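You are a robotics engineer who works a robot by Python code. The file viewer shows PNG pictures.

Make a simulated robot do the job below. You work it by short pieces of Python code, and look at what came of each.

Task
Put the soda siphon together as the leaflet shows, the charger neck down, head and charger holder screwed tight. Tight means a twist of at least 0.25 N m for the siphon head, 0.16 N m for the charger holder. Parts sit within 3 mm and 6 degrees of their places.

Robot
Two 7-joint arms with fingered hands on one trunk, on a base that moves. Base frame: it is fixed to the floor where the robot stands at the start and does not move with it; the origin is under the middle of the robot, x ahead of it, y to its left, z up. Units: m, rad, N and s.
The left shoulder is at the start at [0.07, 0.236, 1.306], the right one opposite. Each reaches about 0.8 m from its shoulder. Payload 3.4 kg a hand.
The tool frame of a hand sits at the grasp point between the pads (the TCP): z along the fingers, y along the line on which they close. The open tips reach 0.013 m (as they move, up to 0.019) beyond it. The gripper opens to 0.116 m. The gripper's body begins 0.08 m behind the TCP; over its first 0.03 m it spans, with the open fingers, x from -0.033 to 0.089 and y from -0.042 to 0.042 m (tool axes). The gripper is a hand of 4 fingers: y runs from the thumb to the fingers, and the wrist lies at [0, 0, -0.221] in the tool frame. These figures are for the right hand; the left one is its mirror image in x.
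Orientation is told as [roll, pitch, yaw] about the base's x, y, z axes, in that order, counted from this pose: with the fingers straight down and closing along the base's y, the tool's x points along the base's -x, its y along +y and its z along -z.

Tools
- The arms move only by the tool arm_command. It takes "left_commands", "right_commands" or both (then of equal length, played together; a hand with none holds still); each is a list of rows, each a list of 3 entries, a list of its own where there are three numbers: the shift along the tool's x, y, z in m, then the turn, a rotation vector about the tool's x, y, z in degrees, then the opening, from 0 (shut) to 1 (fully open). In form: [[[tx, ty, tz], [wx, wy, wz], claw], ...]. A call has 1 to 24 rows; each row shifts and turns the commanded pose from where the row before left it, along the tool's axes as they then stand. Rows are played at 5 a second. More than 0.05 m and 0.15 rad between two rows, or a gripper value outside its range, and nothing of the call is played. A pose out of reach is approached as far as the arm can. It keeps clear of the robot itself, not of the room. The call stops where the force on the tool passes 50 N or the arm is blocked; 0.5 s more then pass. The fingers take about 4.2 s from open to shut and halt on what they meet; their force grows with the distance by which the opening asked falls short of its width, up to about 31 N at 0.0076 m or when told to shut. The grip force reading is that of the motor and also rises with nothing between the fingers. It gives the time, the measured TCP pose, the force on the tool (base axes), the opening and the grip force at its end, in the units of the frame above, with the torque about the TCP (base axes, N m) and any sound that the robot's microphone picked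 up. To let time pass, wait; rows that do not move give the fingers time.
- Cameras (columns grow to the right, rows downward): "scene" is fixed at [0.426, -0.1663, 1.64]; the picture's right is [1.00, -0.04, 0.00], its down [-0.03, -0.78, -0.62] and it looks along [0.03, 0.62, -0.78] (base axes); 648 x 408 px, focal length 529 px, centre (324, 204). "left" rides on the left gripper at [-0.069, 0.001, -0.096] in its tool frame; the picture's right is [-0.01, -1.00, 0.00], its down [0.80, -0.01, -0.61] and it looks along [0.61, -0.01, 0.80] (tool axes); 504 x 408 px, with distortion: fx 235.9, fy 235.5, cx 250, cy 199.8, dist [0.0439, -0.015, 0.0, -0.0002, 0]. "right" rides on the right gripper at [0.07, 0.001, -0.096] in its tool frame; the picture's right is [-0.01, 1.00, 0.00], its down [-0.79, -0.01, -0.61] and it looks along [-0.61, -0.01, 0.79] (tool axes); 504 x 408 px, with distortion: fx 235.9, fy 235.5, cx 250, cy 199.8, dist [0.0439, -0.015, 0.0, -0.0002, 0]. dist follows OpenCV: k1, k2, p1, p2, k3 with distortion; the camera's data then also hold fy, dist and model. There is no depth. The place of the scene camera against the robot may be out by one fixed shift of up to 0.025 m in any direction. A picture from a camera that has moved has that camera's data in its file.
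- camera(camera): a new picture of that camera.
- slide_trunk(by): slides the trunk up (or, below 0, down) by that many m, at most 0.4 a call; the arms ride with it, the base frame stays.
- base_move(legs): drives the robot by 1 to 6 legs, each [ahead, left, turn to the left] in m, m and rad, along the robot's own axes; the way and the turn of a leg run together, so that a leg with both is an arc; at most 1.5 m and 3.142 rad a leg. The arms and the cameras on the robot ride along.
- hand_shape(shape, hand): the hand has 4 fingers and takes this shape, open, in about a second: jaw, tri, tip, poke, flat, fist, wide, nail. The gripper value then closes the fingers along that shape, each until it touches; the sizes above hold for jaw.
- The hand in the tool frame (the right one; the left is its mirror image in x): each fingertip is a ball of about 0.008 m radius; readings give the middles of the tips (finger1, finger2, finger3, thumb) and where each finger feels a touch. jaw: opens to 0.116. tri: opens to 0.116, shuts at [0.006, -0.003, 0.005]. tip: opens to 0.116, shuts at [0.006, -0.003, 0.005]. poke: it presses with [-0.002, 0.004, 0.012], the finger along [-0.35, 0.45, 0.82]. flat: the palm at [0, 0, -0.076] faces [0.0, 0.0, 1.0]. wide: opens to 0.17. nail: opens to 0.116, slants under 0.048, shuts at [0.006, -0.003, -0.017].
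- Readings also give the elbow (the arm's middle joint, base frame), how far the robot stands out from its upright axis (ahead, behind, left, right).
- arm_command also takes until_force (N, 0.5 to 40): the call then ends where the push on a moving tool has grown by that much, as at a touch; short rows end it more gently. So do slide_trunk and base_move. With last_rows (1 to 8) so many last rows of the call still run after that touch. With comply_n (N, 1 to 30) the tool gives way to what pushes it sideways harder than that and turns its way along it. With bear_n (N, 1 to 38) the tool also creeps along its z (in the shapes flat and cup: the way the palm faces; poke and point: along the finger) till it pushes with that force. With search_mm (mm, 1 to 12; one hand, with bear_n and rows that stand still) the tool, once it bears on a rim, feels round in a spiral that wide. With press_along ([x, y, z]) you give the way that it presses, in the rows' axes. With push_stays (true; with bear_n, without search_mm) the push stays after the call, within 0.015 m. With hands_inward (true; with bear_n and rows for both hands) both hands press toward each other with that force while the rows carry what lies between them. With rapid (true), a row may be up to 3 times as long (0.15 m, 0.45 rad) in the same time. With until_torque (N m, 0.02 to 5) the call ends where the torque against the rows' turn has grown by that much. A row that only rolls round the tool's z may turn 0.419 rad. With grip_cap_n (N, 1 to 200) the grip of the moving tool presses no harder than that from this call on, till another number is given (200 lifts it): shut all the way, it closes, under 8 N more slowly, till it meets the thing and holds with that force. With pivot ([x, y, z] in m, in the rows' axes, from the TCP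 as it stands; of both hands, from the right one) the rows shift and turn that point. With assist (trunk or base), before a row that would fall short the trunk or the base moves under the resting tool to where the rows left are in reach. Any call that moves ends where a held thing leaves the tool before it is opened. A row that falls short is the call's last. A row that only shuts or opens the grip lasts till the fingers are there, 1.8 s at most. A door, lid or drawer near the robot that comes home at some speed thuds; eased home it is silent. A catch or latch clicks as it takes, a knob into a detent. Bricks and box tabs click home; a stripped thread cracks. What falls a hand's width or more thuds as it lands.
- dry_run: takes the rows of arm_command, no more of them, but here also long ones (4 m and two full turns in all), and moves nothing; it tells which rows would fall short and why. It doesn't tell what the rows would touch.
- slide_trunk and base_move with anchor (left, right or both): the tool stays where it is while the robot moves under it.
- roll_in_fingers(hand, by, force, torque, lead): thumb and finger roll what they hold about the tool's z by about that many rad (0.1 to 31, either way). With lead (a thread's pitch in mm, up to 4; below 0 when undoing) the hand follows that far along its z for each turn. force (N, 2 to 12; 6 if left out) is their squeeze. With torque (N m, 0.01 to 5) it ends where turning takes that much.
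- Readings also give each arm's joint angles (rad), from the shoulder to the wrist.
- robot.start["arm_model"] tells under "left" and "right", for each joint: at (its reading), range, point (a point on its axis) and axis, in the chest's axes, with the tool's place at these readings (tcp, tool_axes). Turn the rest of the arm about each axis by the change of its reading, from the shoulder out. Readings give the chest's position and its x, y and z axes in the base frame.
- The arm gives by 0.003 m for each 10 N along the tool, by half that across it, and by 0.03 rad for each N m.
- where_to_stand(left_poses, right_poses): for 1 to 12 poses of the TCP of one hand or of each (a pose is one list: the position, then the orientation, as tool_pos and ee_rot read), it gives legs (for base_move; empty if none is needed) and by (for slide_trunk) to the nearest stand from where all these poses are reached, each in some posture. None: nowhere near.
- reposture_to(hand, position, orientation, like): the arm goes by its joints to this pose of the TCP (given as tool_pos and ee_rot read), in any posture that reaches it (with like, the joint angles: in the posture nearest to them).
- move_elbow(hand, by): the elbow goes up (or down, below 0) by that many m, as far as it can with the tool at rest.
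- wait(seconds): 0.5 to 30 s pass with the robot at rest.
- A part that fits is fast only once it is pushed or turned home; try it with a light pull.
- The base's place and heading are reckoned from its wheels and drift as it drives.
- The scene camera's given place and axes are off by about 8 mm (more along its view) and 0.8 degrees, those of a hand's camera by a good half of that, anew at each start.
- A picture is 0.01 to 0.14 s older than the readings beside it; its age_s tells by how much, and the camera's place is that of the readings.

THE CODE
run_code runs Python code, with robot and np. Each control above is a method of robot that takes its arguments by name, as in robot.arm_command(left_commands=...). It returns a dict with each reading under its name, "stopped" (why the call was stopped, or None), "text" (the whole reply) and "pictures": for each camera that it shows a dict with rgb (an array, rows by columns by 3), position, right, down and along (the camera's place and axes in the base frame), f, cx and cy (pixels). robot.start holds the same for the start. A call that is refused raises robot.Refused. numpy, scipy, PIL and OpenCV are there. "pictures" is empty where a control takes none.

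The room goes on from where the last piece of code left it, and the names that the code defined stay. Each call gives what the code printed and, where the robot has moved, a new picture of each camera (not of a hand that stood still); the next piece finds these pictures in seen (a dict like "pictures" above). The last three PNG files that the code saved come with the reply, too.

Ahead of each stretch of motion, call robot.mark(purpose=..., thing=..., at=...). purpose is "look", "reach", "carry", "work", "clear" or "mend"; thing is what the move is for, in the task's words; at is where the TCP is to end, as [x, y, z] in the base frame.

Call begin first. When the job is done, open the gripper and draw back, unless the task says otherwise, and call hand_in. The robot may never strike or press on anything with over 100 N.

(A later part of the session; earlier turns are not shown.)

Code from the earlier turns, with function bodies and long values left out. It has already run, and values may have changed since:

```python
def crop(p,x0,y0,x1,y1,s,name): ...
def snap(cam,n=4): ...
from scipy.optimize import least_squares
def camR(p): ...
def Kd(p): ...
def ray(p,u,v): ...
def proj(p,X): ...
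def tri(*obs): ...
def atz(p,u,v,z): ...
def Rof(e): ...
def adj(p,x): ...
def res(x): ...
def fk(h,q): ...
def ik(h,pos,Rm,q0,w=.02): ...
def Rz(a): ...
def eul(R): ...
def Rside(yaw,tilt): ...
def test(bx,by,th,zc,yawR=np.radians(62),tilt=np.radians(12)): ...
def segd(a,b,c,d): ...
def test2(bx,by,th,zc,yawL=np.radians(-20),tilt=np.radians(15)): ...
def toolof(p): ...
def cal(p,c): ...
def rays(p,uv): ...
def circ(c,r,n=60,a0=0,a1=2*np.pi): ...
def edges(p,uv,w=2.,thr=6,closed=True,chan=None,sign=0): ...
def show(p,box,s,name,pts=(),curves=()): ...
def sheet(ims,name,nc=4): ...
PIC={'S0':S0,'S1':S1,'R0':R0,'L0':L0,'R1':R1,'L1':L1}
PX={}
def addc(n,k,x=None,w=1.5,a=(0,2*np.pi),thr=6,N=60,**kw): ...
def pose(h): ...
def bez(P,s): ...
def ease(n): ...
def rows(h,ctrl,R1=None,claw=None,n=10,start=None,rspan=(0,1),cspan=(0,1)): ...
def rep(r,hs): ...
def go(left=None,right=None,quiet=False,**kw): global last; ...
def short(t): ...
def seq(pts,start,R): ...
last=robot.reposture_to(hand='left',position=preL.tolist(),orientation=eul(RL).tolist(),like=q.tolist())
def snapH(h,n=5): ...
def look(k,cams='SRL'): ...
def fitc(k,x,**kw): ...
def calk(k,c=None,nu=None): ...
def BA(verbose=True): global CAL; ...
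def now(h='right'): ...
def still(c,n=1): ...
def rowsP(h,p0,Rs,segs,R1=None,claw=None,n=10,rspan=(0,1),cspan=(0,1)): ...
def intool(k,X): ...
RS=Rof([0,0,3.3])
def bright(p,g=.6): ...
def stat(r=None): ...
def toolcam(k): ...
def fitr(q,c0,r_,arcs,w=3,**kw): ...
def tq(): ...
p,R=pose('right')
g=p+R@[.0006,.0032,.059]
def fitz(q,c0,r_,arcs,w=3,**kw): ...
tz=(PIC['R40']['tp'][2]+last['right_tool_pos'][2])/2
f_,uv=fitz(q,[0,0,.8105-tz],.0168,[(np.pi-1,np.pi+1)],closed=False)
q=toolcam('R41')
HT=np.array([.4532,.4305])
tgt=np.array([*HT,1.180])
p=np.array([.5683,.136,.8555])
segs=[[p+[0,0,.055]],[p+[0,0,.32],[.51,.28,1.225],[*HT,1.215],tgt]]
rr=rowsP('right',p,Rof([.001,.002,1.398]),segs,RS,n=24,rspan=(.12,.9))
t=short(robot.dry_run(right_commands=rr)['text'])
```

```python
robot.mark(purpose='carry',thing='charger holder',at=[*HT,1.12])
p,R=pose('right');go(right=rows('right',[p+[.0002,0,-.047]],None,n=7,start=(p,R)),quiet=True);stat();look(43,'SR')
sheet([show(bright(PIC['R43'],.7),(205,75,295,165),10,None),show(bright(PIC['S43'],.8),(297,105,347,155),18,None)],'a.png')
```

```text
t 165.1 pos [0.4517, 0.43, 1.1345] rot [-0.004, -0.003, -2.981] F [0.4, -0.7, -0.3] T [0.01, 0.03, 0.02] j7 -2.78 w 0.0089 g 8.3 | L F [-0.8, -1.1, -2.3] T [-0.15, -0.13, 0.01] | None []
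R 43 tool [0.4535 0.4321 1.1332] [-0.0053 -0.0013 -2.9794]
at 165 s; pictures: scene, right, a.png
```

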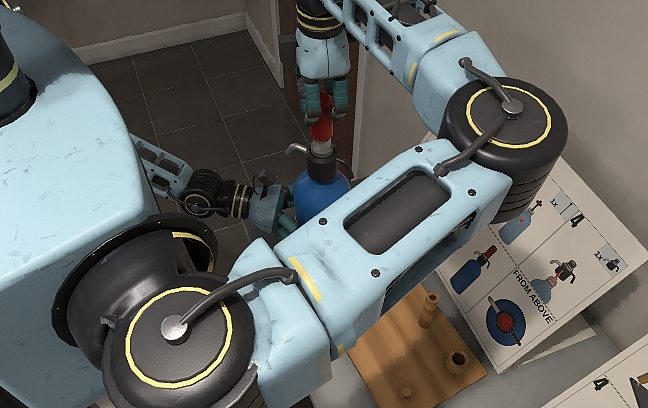

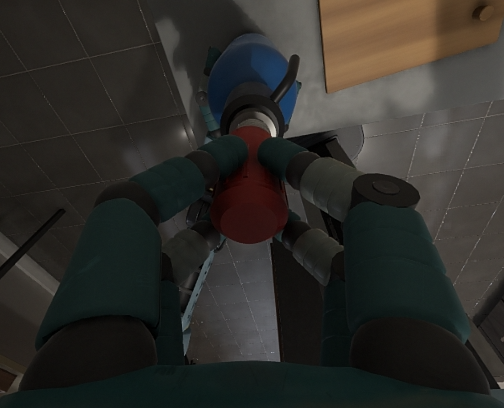

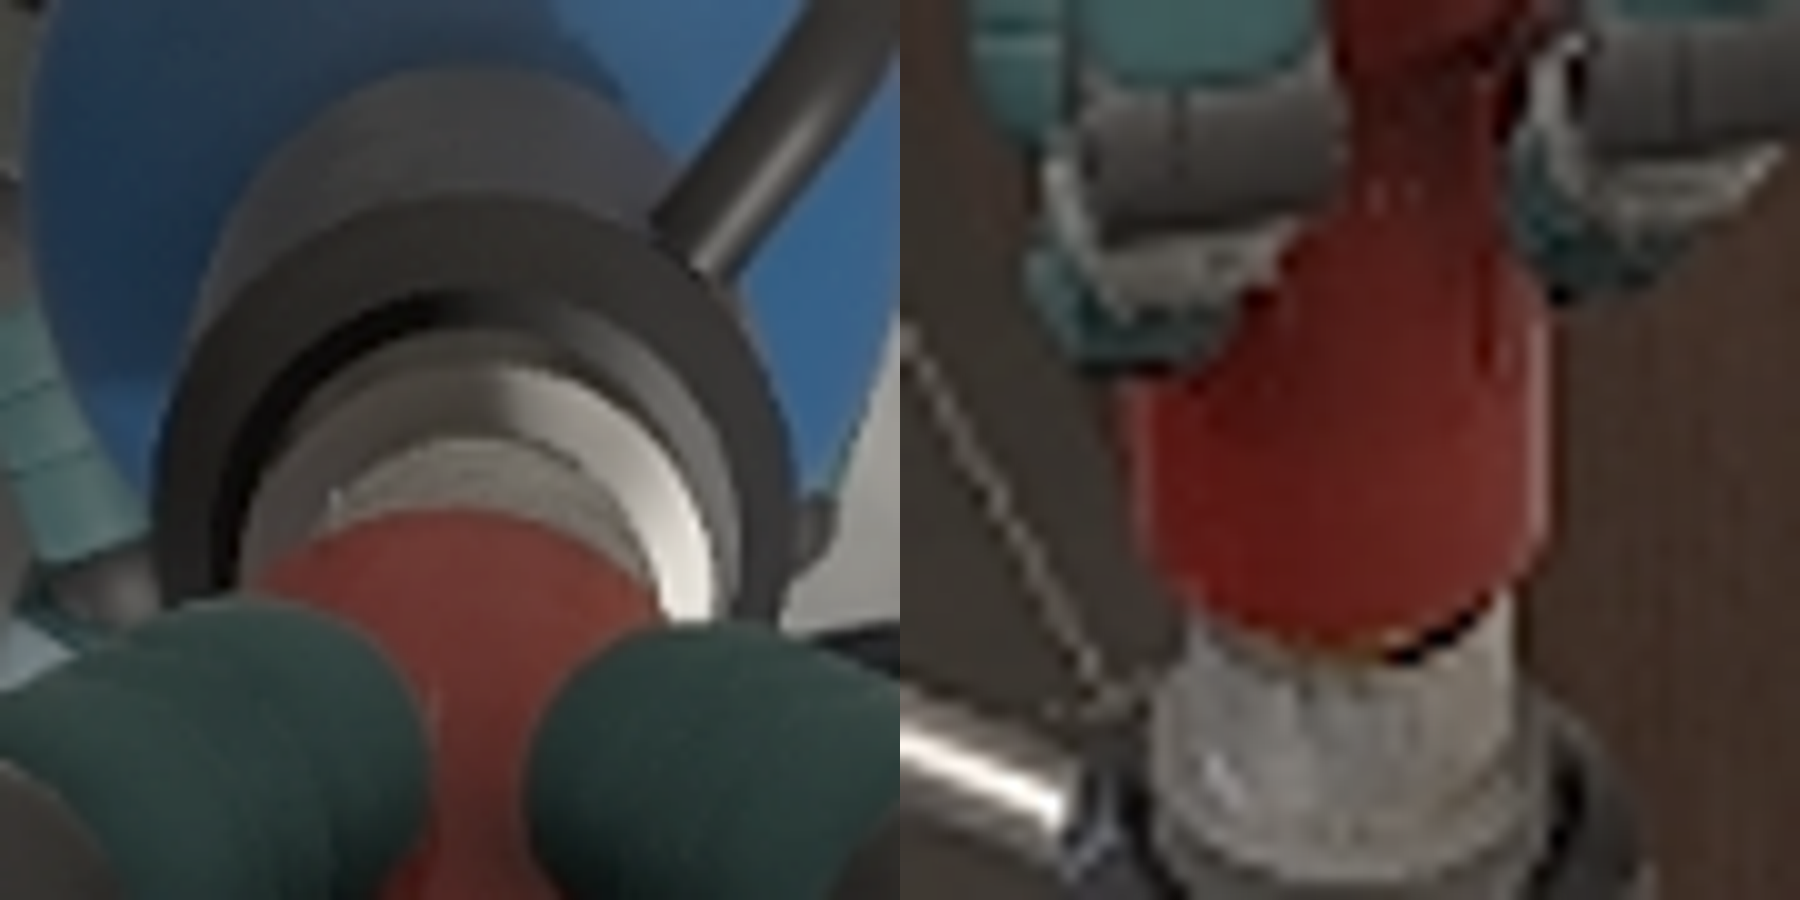

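```python
go(right=[[[.0004,.0012,.001],[0,0,0],0.]]+[[[0,0,.002],[0,0,0],0.]]*10,until_force=3.5);stat();look(44,'SR')
sheet([show(bright(PIC['R44'],.7),(185,70,315,250),5,None),show(bright(PIC['S44'],.8),(297,105,347,155),18,None)],'a.png')
```

```text
clock: 167.6
right_tool_pos: [0.453, 0.4285, 1.1137]
right_ee_rot: [-0.004, -0.003, -2.981]
right_ft_force: [0.8, 0.1, 1.6]
right_wrist_torque: [0.0, 0.08, 0.01]
right_grip_width: 0.009
right_grip_force: 8.6
right_shape: jaw
right_fingertips: [[0.0189, 0.0103, 0.0038], [-0.0186, 0.0123, 0.0039], [-0.0182, -0.0128, 0.0035], [0.0206, -0.0091, 0.003]]
right_touch: [[0.0138, 0.0068, 0.0037], [-0.0139, 0.0091, 0.0042], [-0.0148, -0.0089, 0.0049], [0.0147, -0.0074, 0.0037]]
right_joint angles: [1.597, 0.136, -1.511, 1.585, 1.597, -1.628, -2.78]
right_elbow: [0.577, 0.148, 1.3173]
right joints allow a turn about the tool's z of: [5.76, -0.175]
chest position: [0.1556, 0.1401, 1.3073]
t 167.6 pos [0.453, 0.4285, 1.1137] rot [-0.004, -0.003, -2.981] F [0.8, 0.1, 1.6] T [0.0, 0.08, 0.01] j7 -2.78 w 0.009 g 8.6 | L F [-0.2, -1.1, -2.2] T [-0.16, -0.13, 0.0] | None []
R 44 tool [0.4533 0.4282 1.1136] [-0.0058 -0.0029 -2.9781]
at 168 s; pictures: scene, right, a.png
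```

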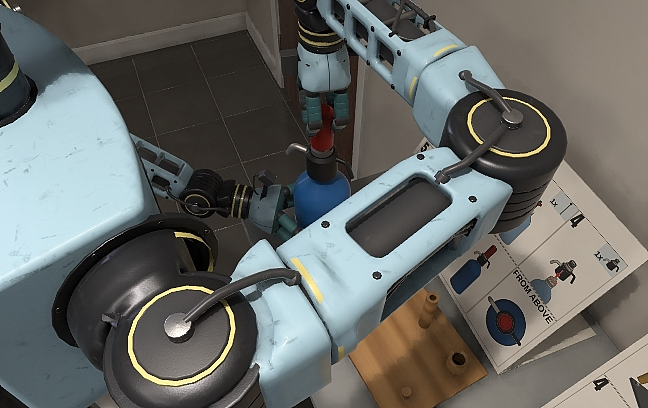

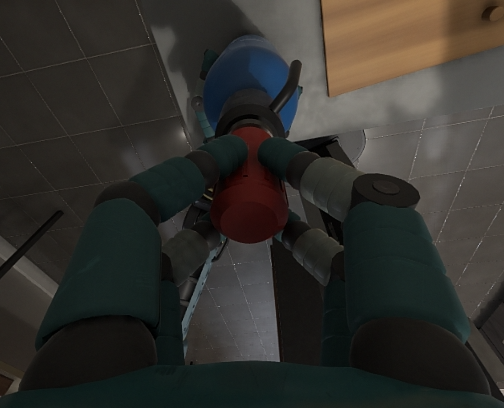

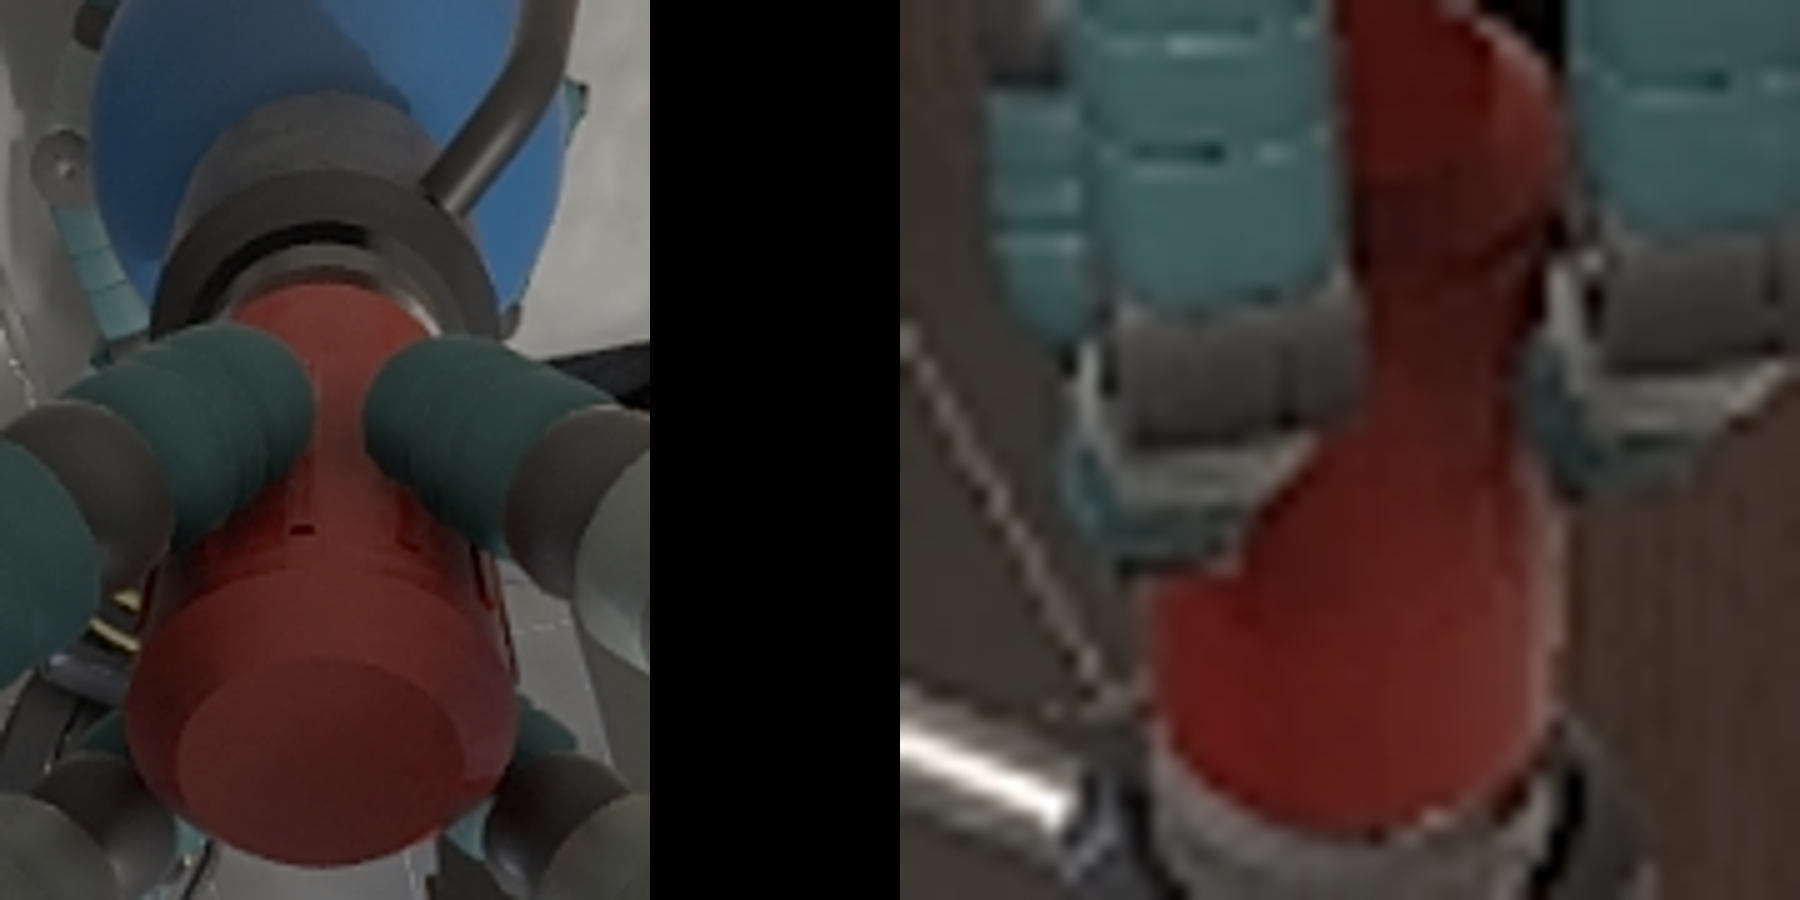

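```python
robot.mark(purpose='work',thing='charger holder',at=[.453,.429,1.109])
go(right=[[[0,0,0],[0,0,a],0.] for a in [5,10]+[15]*20+[10,5]],bear_n=3,until_torque=.10,quiet=True);stat();look(45,'SR')
sheet([show(bright(PIC['R45'],.7),(185,70,315,250),5,None),show(bright(PIC['S45'],.8),(297,105,347,155),18,None)],'a.png')
```

```text
t 172.9 pos [0.4522, 0.4288, 1.1108] rot [-0.002, 0.001, -2.458] F [1.3, 1.4, 2.3] T [0.03, 0.01, 0.02] j7 2.971 w 0.0087 g 12.3 | L F [-1.5, -1.4, -2.3] T [0.03, -0.21, 0.01] | None []
R 45 tool [0.4531 0.4289 1.1121] [-0.0032  0.0023 -2.4554]
at 173 s; pictures: scene, right, a.png
```

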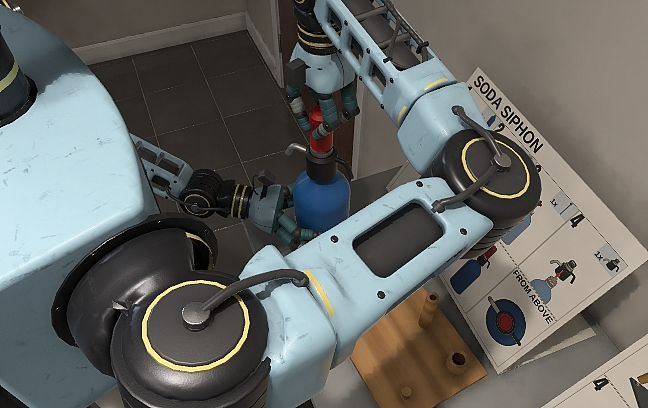

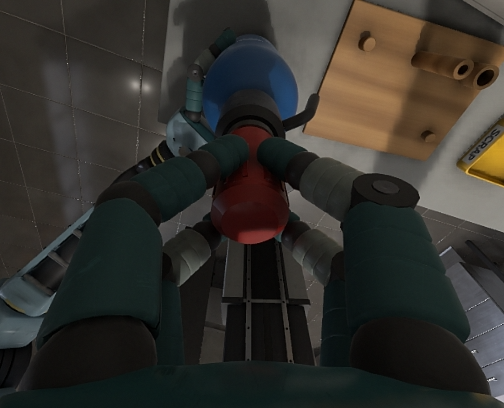

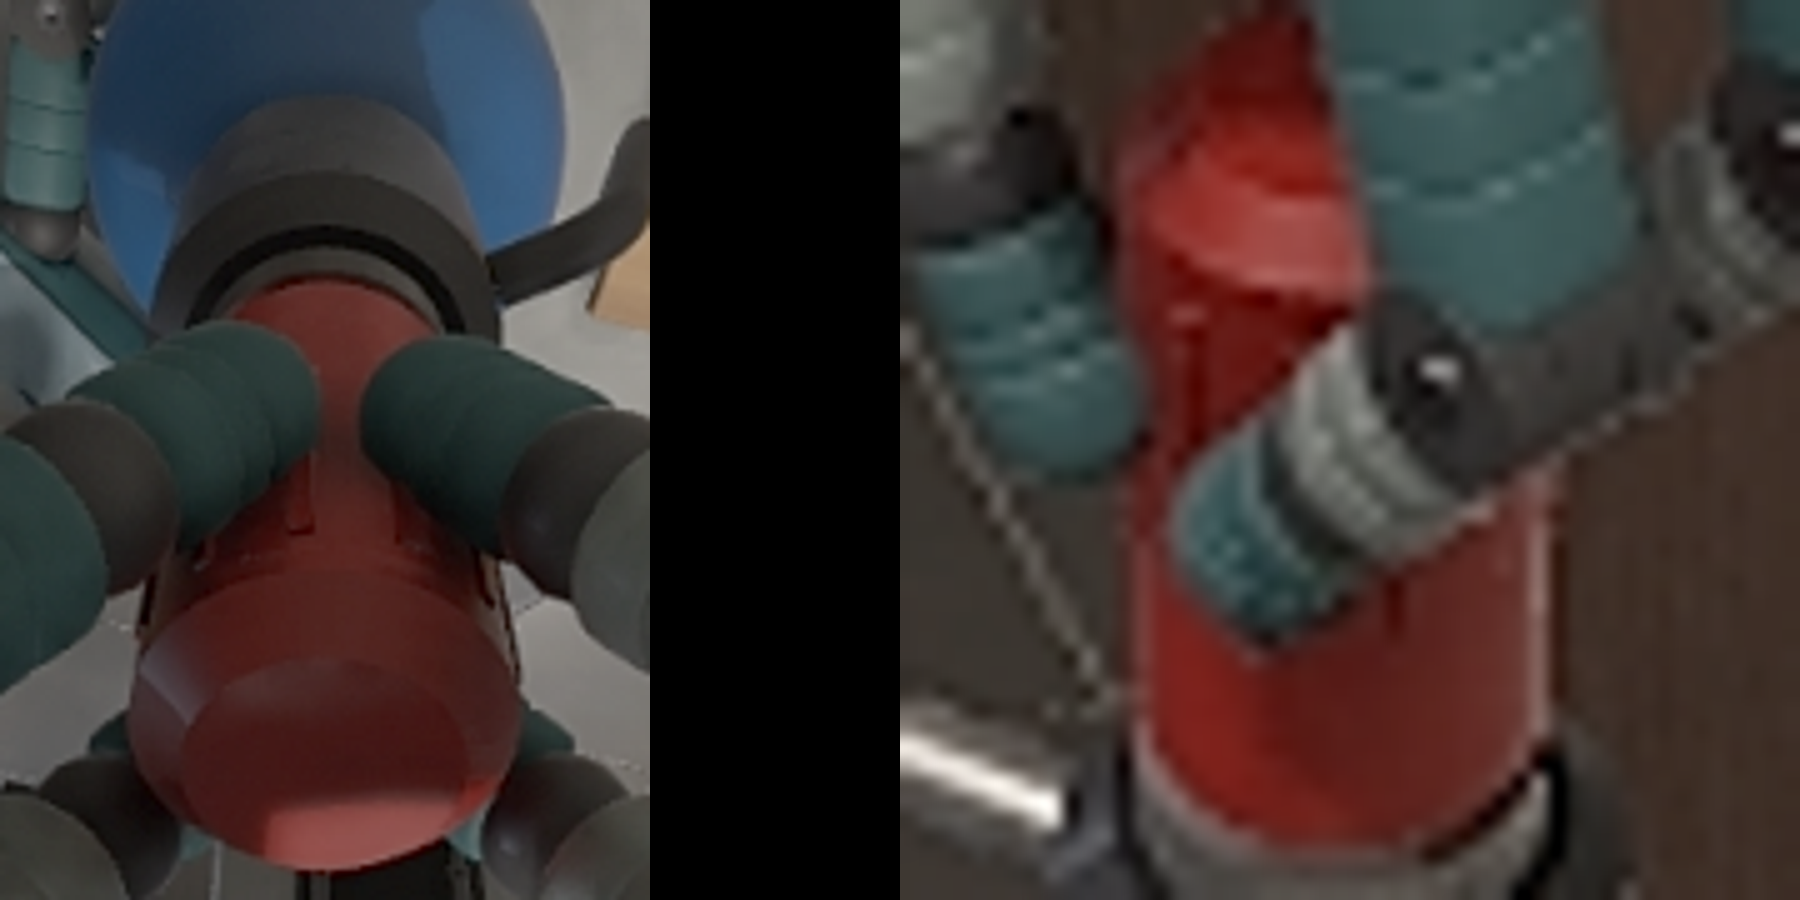

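```python
o2=.27;bk=[10,19]+[23.5]*12+[14,5];print(sum(bk))
def holder_off(k):
    q=toolcam(k);h,uv=fitr(q,[0.0008,0,.0157],.017,[(.6,1.9),(-1.9,-.6)],closed=False,w=4)
    return h,uv,q
print(holder_off('R45')[0],holder_off('R42')[0])
go(right=still(o2)+[[[0,0,0],[0,0,-a],o2] for a in bk],quiet=True);stat();look(46,'SR')
h,uv,q=holder_off('R46');print(h)
sheet([show(bright(q,.7),(185,70,315,250),5,None,pts=[uv],curves=[proj(q,circ([0,0,z-tz],r_)) for z,r_ in [(.8105,.0168),(.8715,.017),(.8772,.012)]]),show(bright(PIC['S46'],.8),(297,105,347,155),18,None)],'a.png')
```

```text
330.0
[-0.0001 -0.0005  0.0183] [ 0.0003 -0.0008  0.0179]
t 177.6 pos [0.4513, 0.4281, 1.1108] rot [0.0, -0.002, -2.981] F [0.5, 1.2, -0.3] T [0.0, 0.0, -0.02] j7 -2.78 w 0.0318 g 0.1 | L F [-0.3, 0.2, -3.3] T [-0.1, -0.17, 0.01] | None []
R 46 tool [0.4536 0.4305 1.1104] [-0.0041  0.0002 -2.9783]
[ 0.0026 -0.0004  0.0166]
at 178 s; pictures: scene, right, a.png
```

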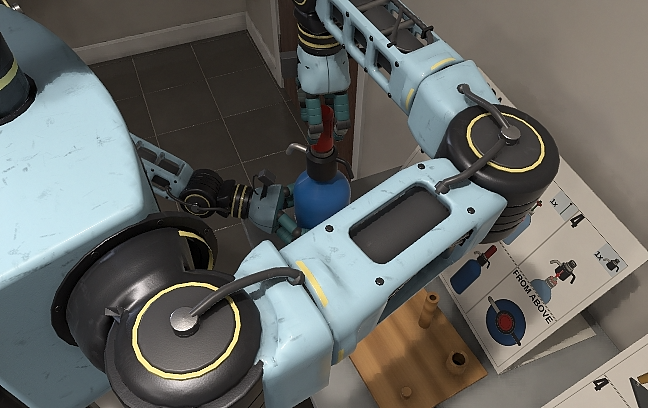

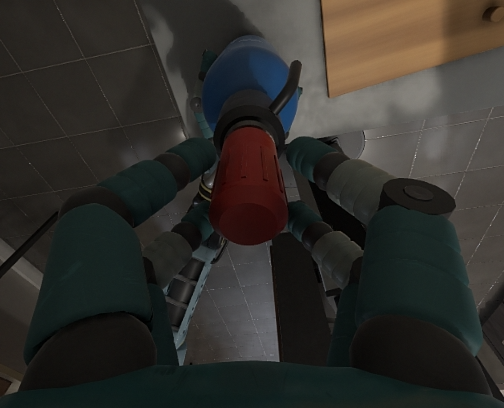

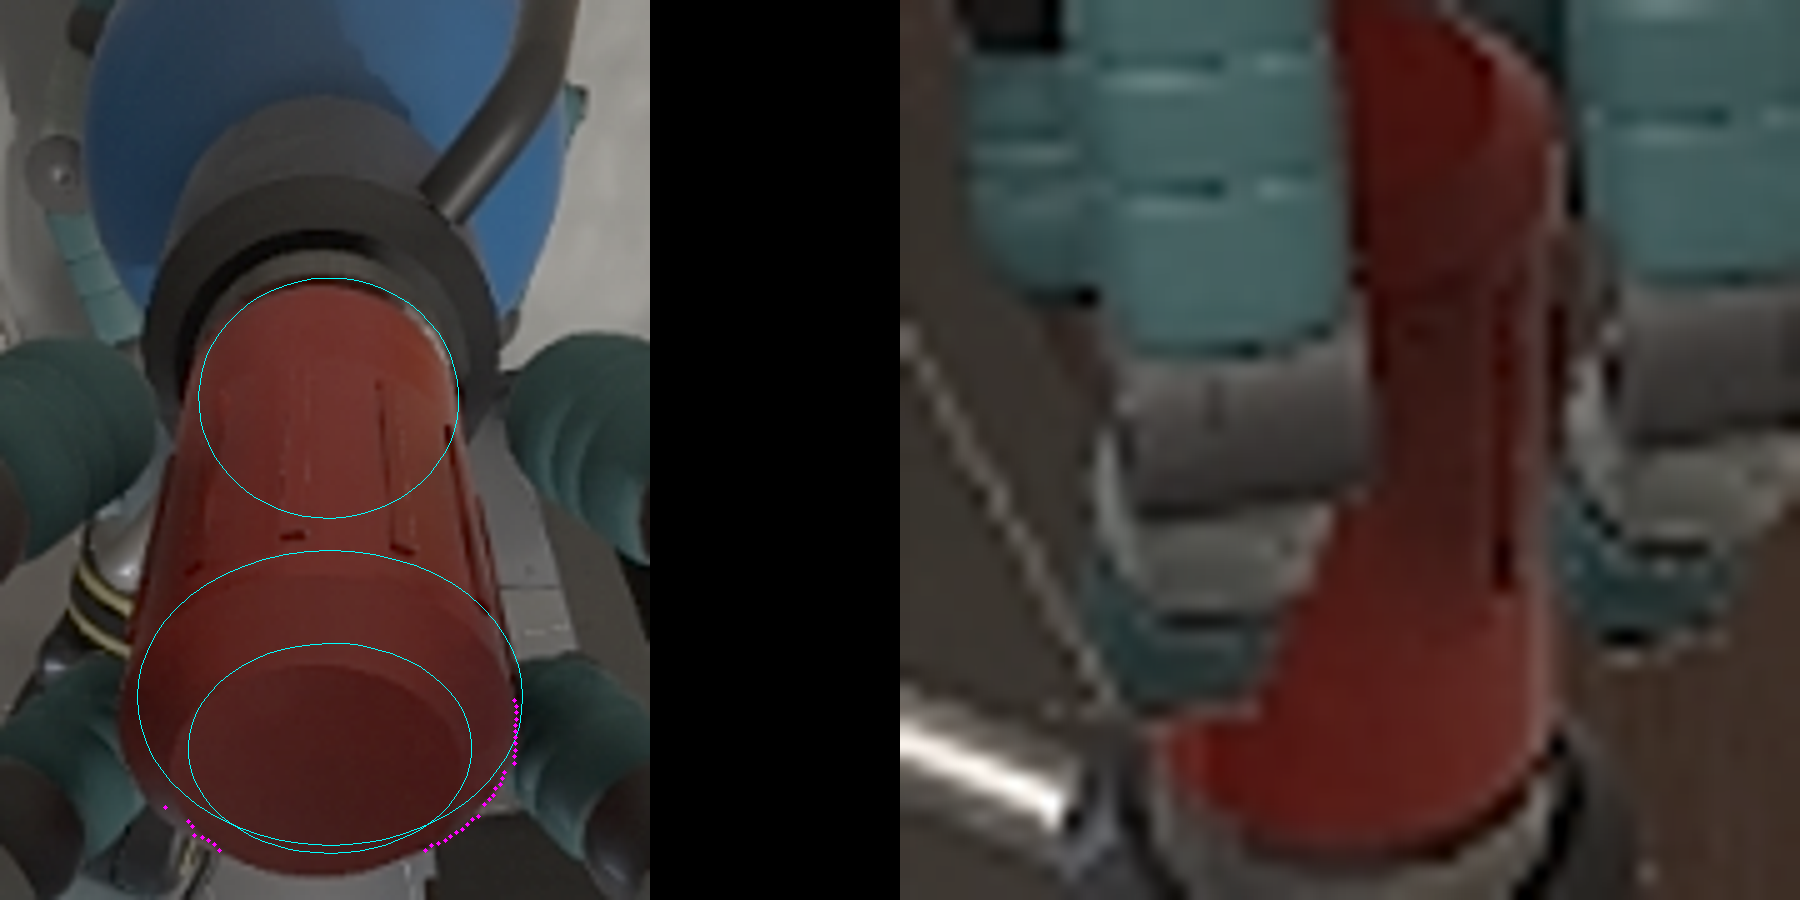

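```python
go(right=[[[-.0011,-.0008,0],[0,0,0],.23]]+still(0.,2),quiet=True);stat();print(last.get('right_touch'))
go(right=[[[0,0,0],[0,0,a],0.] for a in [4]+[7]*23],bear_n=3,until_torque=.09,quiet=True);stat()
if not last['stopped'] and abs(last['right_wrist_torque'][2])<.08 and np.linalg.norm(last['right_ft_force'][:2])<5:
    go(right=[[[0,0,0],[0,0,a],0.] for a in [4]+[7]*22+[4]],bear_n=3,until_torque=.09,quiet=True);stat()
look(47,'SR')
sheet([show(bright(PIC['R47'],.7),(185,70,315,250),5,None),show(bright(PIC['S47'],.8),(297,110,347,160),18,None)],'a.png')
```

```text
t 179.6 pos [0.4513, 0.4288, 1.11] rot [0.001, -0.002, -2.981] F [0.23, 0.96, 0.13] T [-0.01, -0.02, -0.01] j7 -2.777 w 0.0145 g 8.4 | L F [0.06, -1.04, -1.82] T [0.02, -0.11, 0.01] | None []
[[0.0141, 0.0109, 0.0038], [-0.0127, 0.0073, 0.0026], [-0.0132, -0.0065, 0.0042], [0.015, -0.01, 0.0037]]
t 185.1 pos [0.4516, 0.4281, 1.1083] rot [0.003, -0.006, 0.422] F [1.9, 0.7, 1.3] T [0.04, -0.02, 0.01] j7 0.093 w 0.0145 g 11.5 | L F [-2.6, -0.7, -1.5] T [-0.01, -0.26, -0.02] | None []
t 190.4 pos [0.4511, 0.4288, 1.1077] rot [0.0, 0.001, -2.407] F [-0.8, 0.5, 4.7] T [-0.03, -0.04, 0.05] j7 2.857 w 0.0145 g 11.9 | L F [0.5, 0.4, -3.7] T [-0.08, -0.12, -0.06] | None []
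R 47 tool [0.4508 0.4305 1.1078] [ 0.0005  0.0033 -2.4062]
at 190 s; pictures: scene, right, a.png
```

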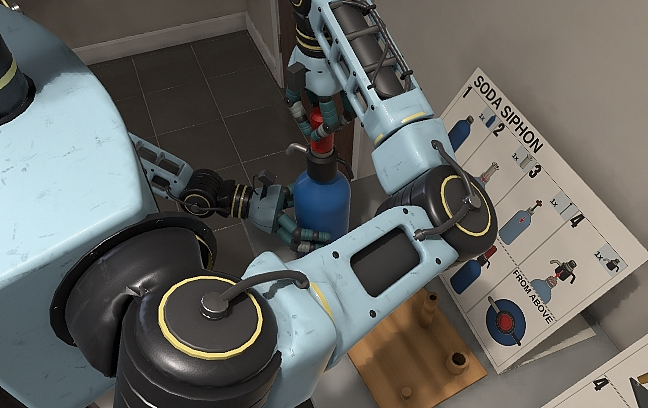

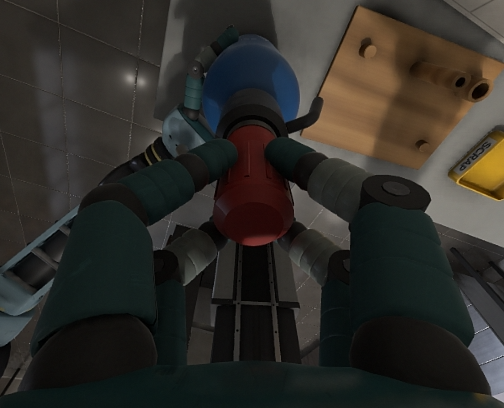

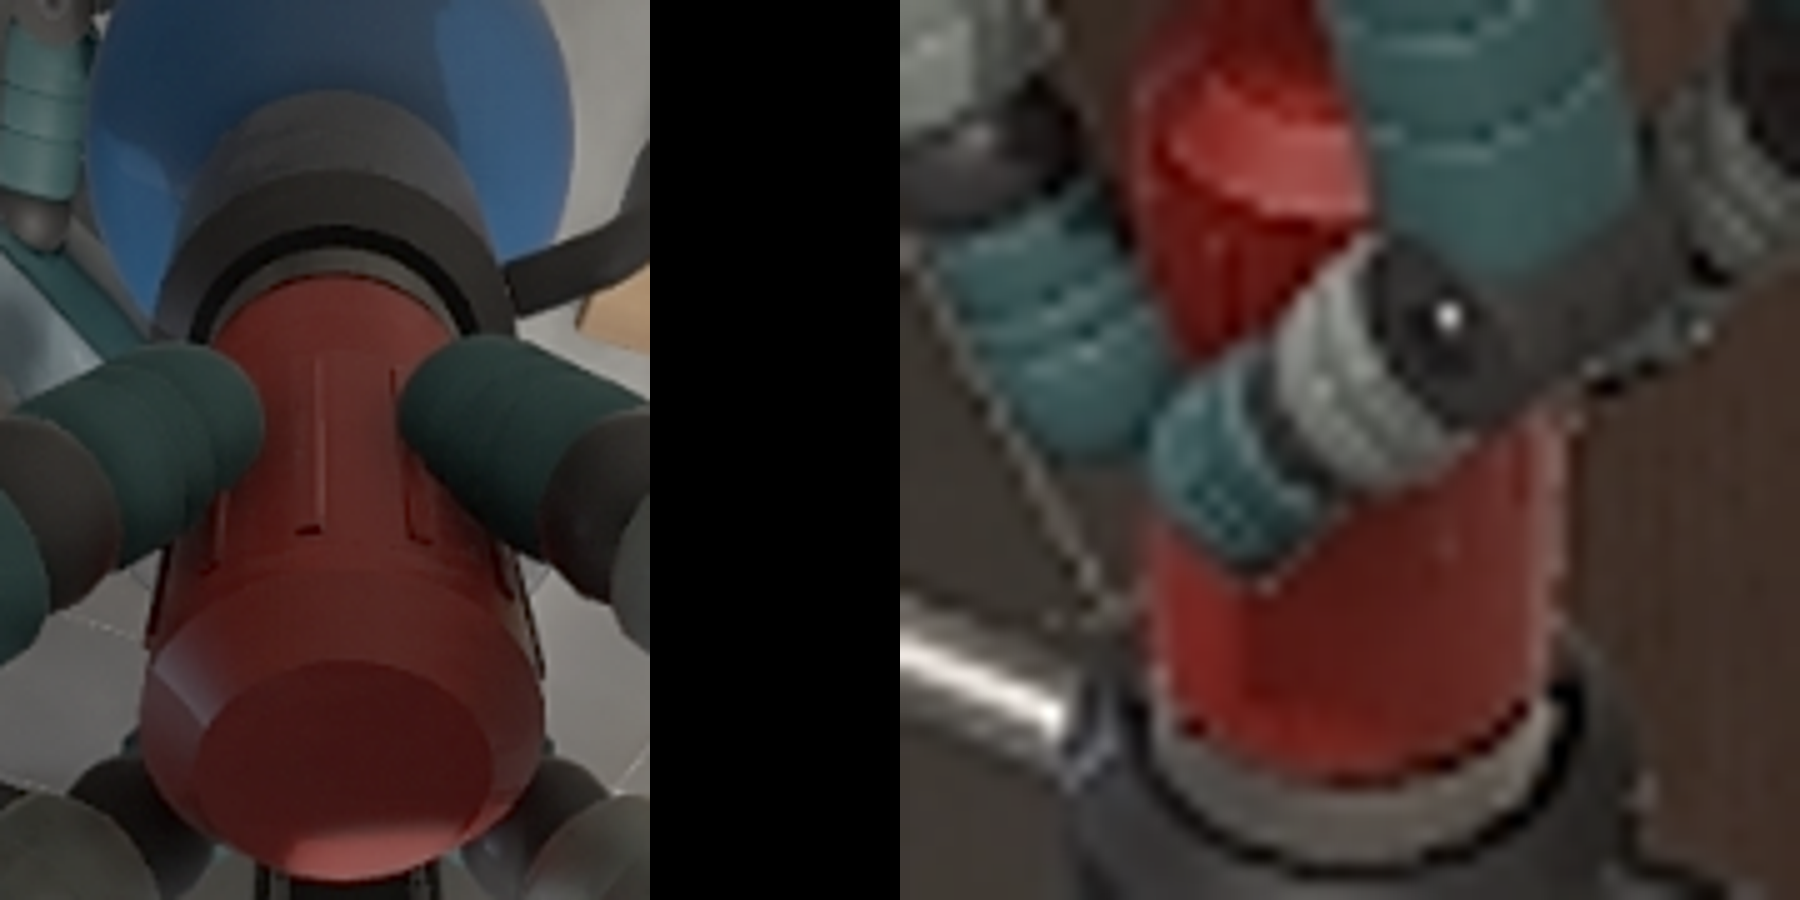

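```python
bk=[10,19]+[23.5]*7+[14,5];print(sum(bk))
go(right=still(o2)+[[[0,0,0],[0,0,-a],o2] for a in bk],quiet=True);stat();look(48,'SR')
q=toolcam('R48')
sheet([show(bright(q,.7),(185,70,315,250),5,None,curves=[proj(q,circ([0,0,z-tz+.002],r_)) for z,r_ in [(.8105,.0168),(.8715,.017),(.8772,.012)]]),show(bright(PIC['S48'],.8),(297,110,347,160),18,None)],'a.png')
```

```text
212.5
t 194.4 pos [0.4519, 0.4289, 1.1059] rot [-0.001, -0.003, 1.311] F [-0.7, 0.7, 0.7] T [-0.03, 0.02, 0.01] j7 -0.787 w 0.032 g 0.1 | L F [-0.7, -1.2, -2.6] T [-0.13, -0.13, -0.05] | None []
R 48 tool [0.4524 0.4284 1.1064] [-0.0026  0.0013  1.3112]
at 194 s; pictures: scene, right, a.png
```

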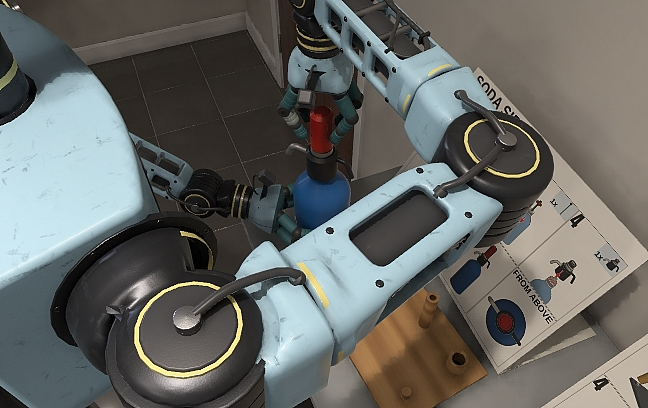

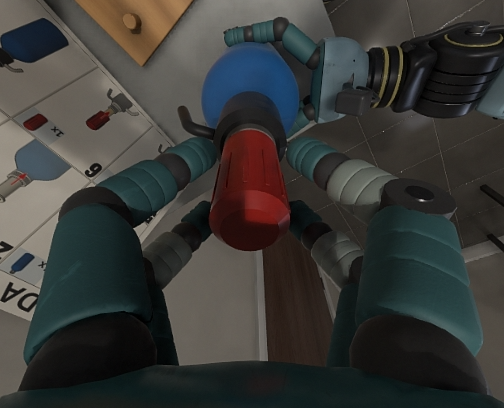

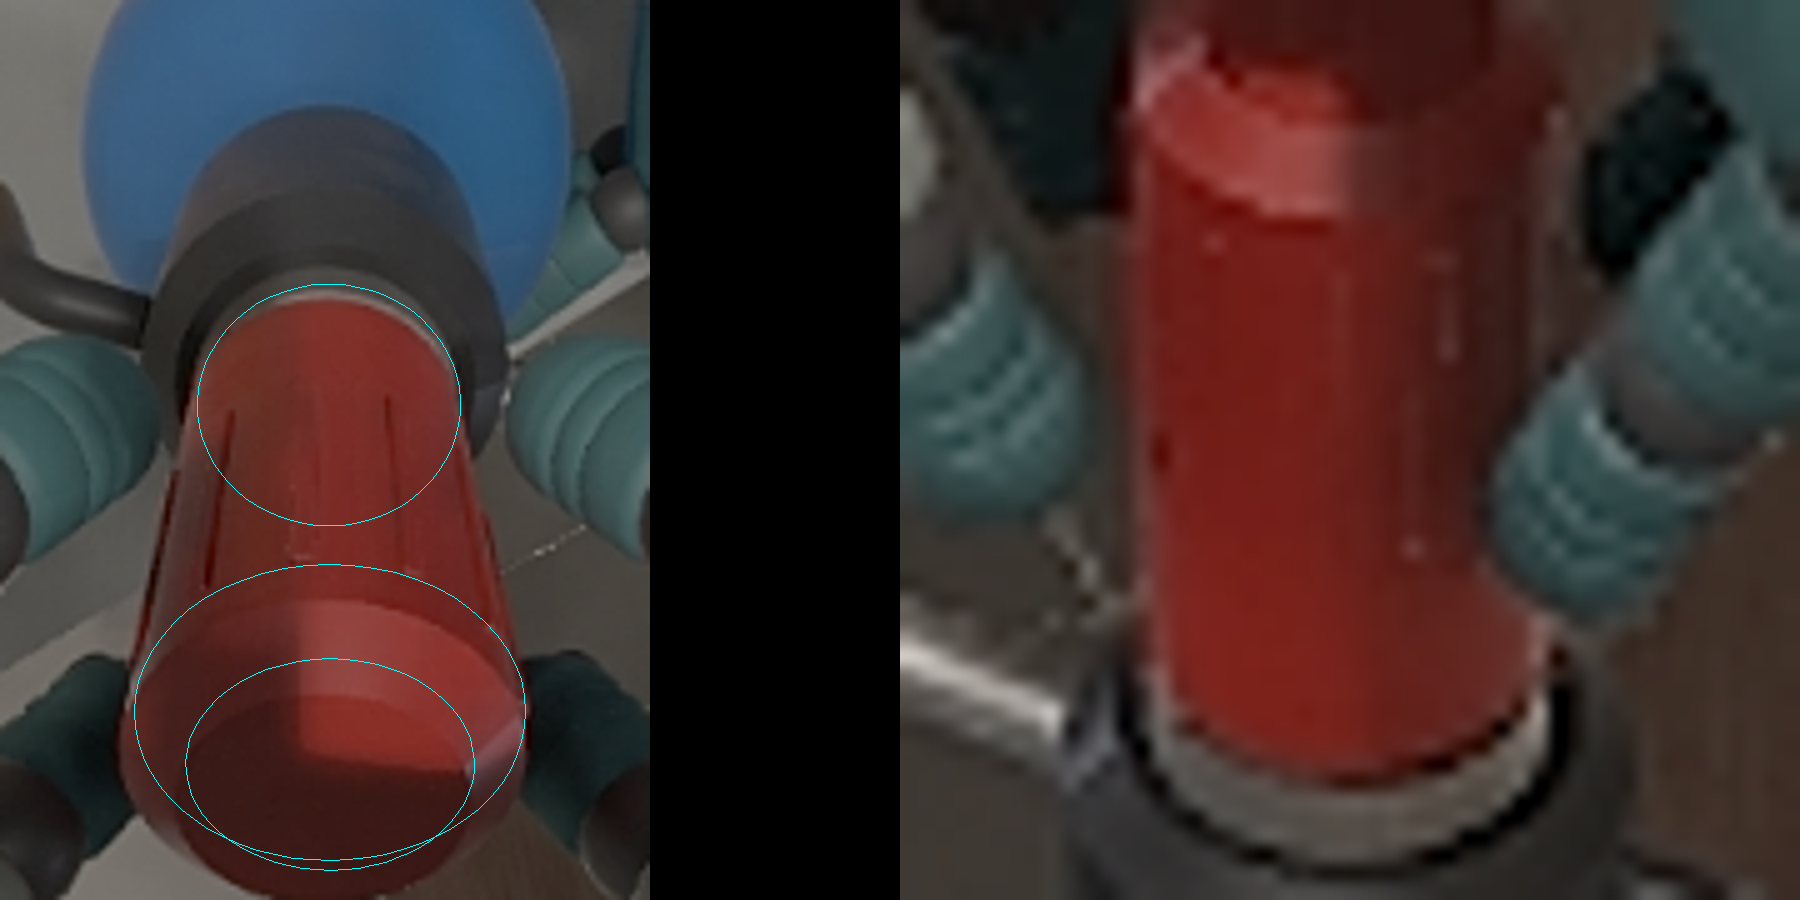

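```python
go(right=[[[-.0009,-.0004,0],[0,0,0],.23]]+still(0.,2),grip_cap_n=14,quiet=True);stat();print(last.get('right_touch'))
look(49,'R')
go(right=[[[0,0,0],[0,0,a],0.] for a in [3]+[5]*23],bear_n=2,until_torque=.10,quiet=True);stat()
look(50,'SR')
sheet([show(bright(PIC['R49'],.7),(185,70,315,250),3.8,None),show(bright(PIC['R50'],.7),(185,70,315,250),3.8,None),show(bright(PIC['S50'],.8),(297,110,347,160),13,None)],'a.png')
```

```text
t 196.7 pos [0.4521, 0.429, 1.1054] rot [-0.002, -0.003, 1.306] F [0.62, -0.21, 0.09] T [0.05, 0.0, -0.03] j7 -0.784 w 0.0116 g 11.7 | L F [-0.98, -0.37, -2.18] T [-0.1, -0.16, 0.01] | None []
[[0.0141, 0.0066, 0.0043], [-0.014, 0.0087, 0.0038], [-0.0138, -0.0089, 0.0039], [0.0142, -0.0091, 0.0039]]
R 49 tool [0.4535 0.429  1.1058] [-0.0019 -0.0004  1.3078]
t 202.0 pos [0.4526, 0.4292, 1.104] rot [0.001, -0.002, -0.754] F [1.9, 0.6, 2.2] T [0.01, -0.02, 0.05] j7 1.264 w 0.0112 g 14.0 | L F [-0.8, -0.6, -3.1] T [-0.01, -0.2, -0.01] | None []
R 50 tool [0.451  0.4296 1.1044] [ 0.0012  0.0001 -0.7527]
at 202 s; pictures: scene, right, a.png
```

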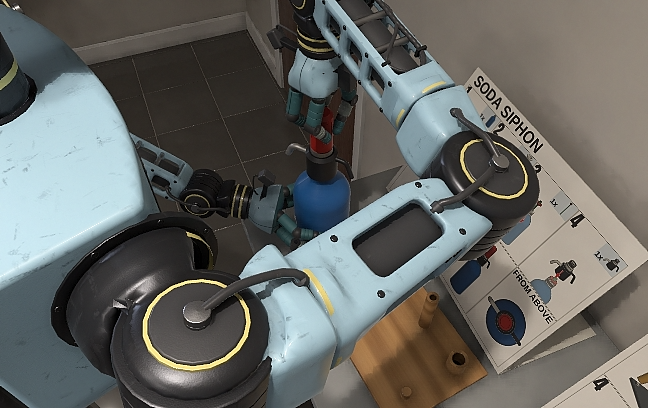

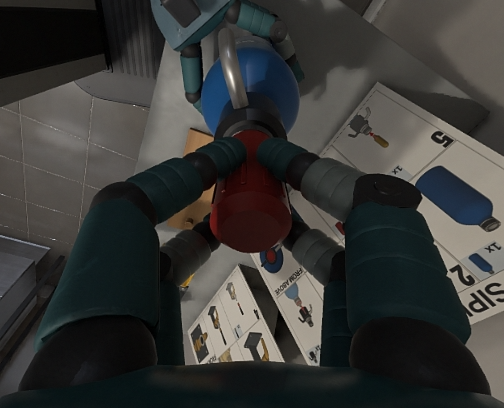

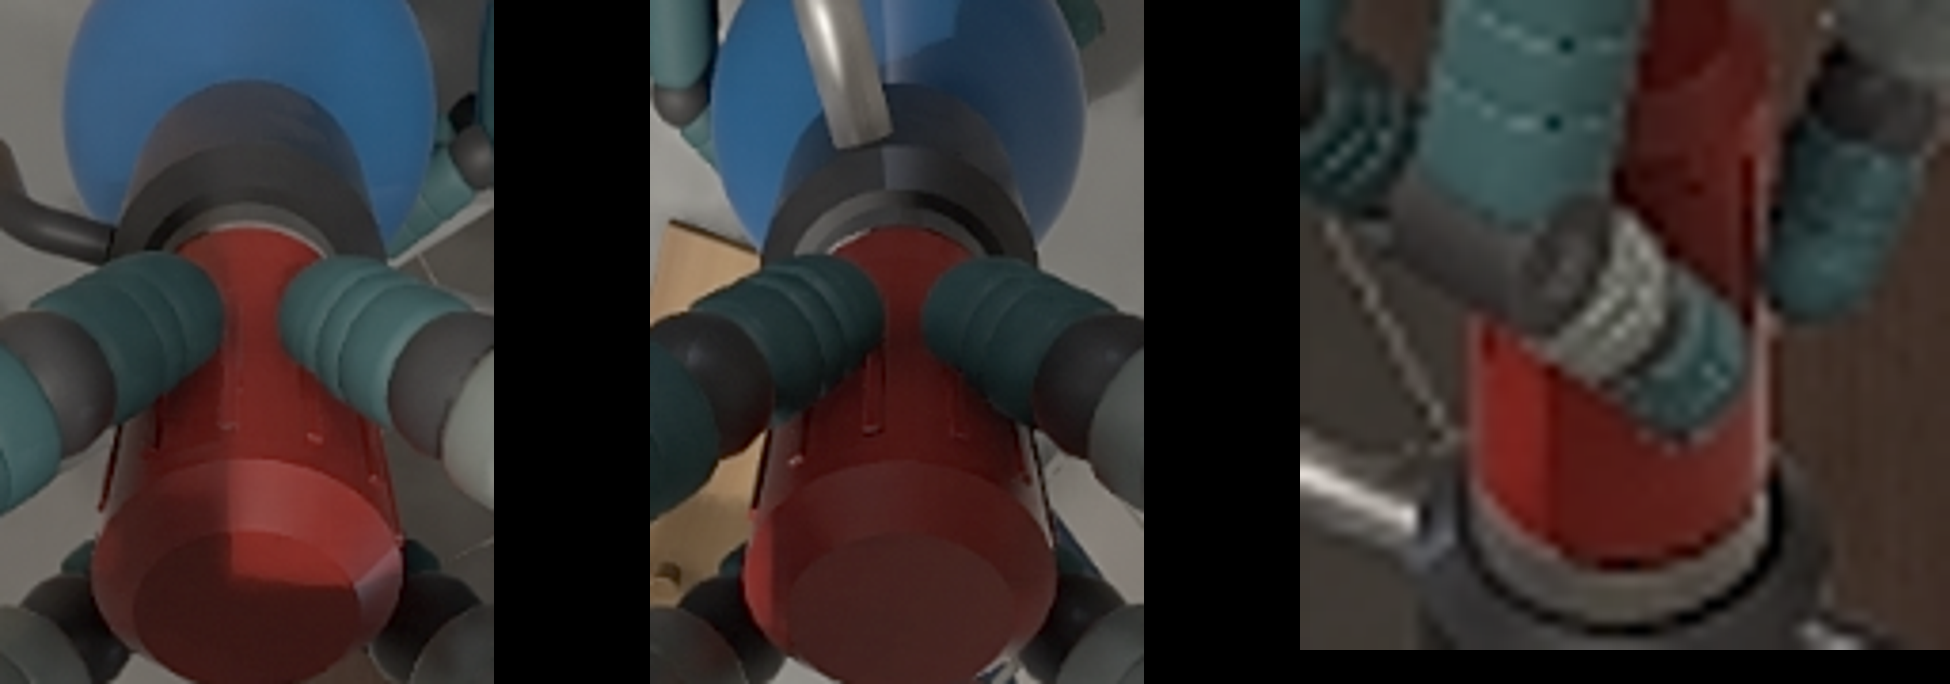

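```python
go(right=[[[0,0,0],[0,0,a],0.] for a in [3]+[5]*18+[3]],bear_n=2,until_torque=.10,quiet=True);stat()
look(51,'SR')
sheet([show(bright(PIC['R51'],.7),(185,70,315,260),4.7,None),show(bright(PIC['S51'],.8),(297,110,347,160),18,None)],'a.png')
```

```text
t 206.5 pos [0.4528, 0.429, 1.1035] rot [0.003, -0.003, -2.427] F [2.4, -0.7, 1.8] T [-0.02, 0.01, 0.06] j7 2.904 w 0.0112 g 14.1 | L F [-1.7, 0.7, -2.8] T [-0.07, -0.2, -0.07] | None []
R 51 tool [0.4519 0.4308 1.105 ] [-0.     -0.0005 -2.4271]
at 207 s; pictures: scene, right, a.png
```

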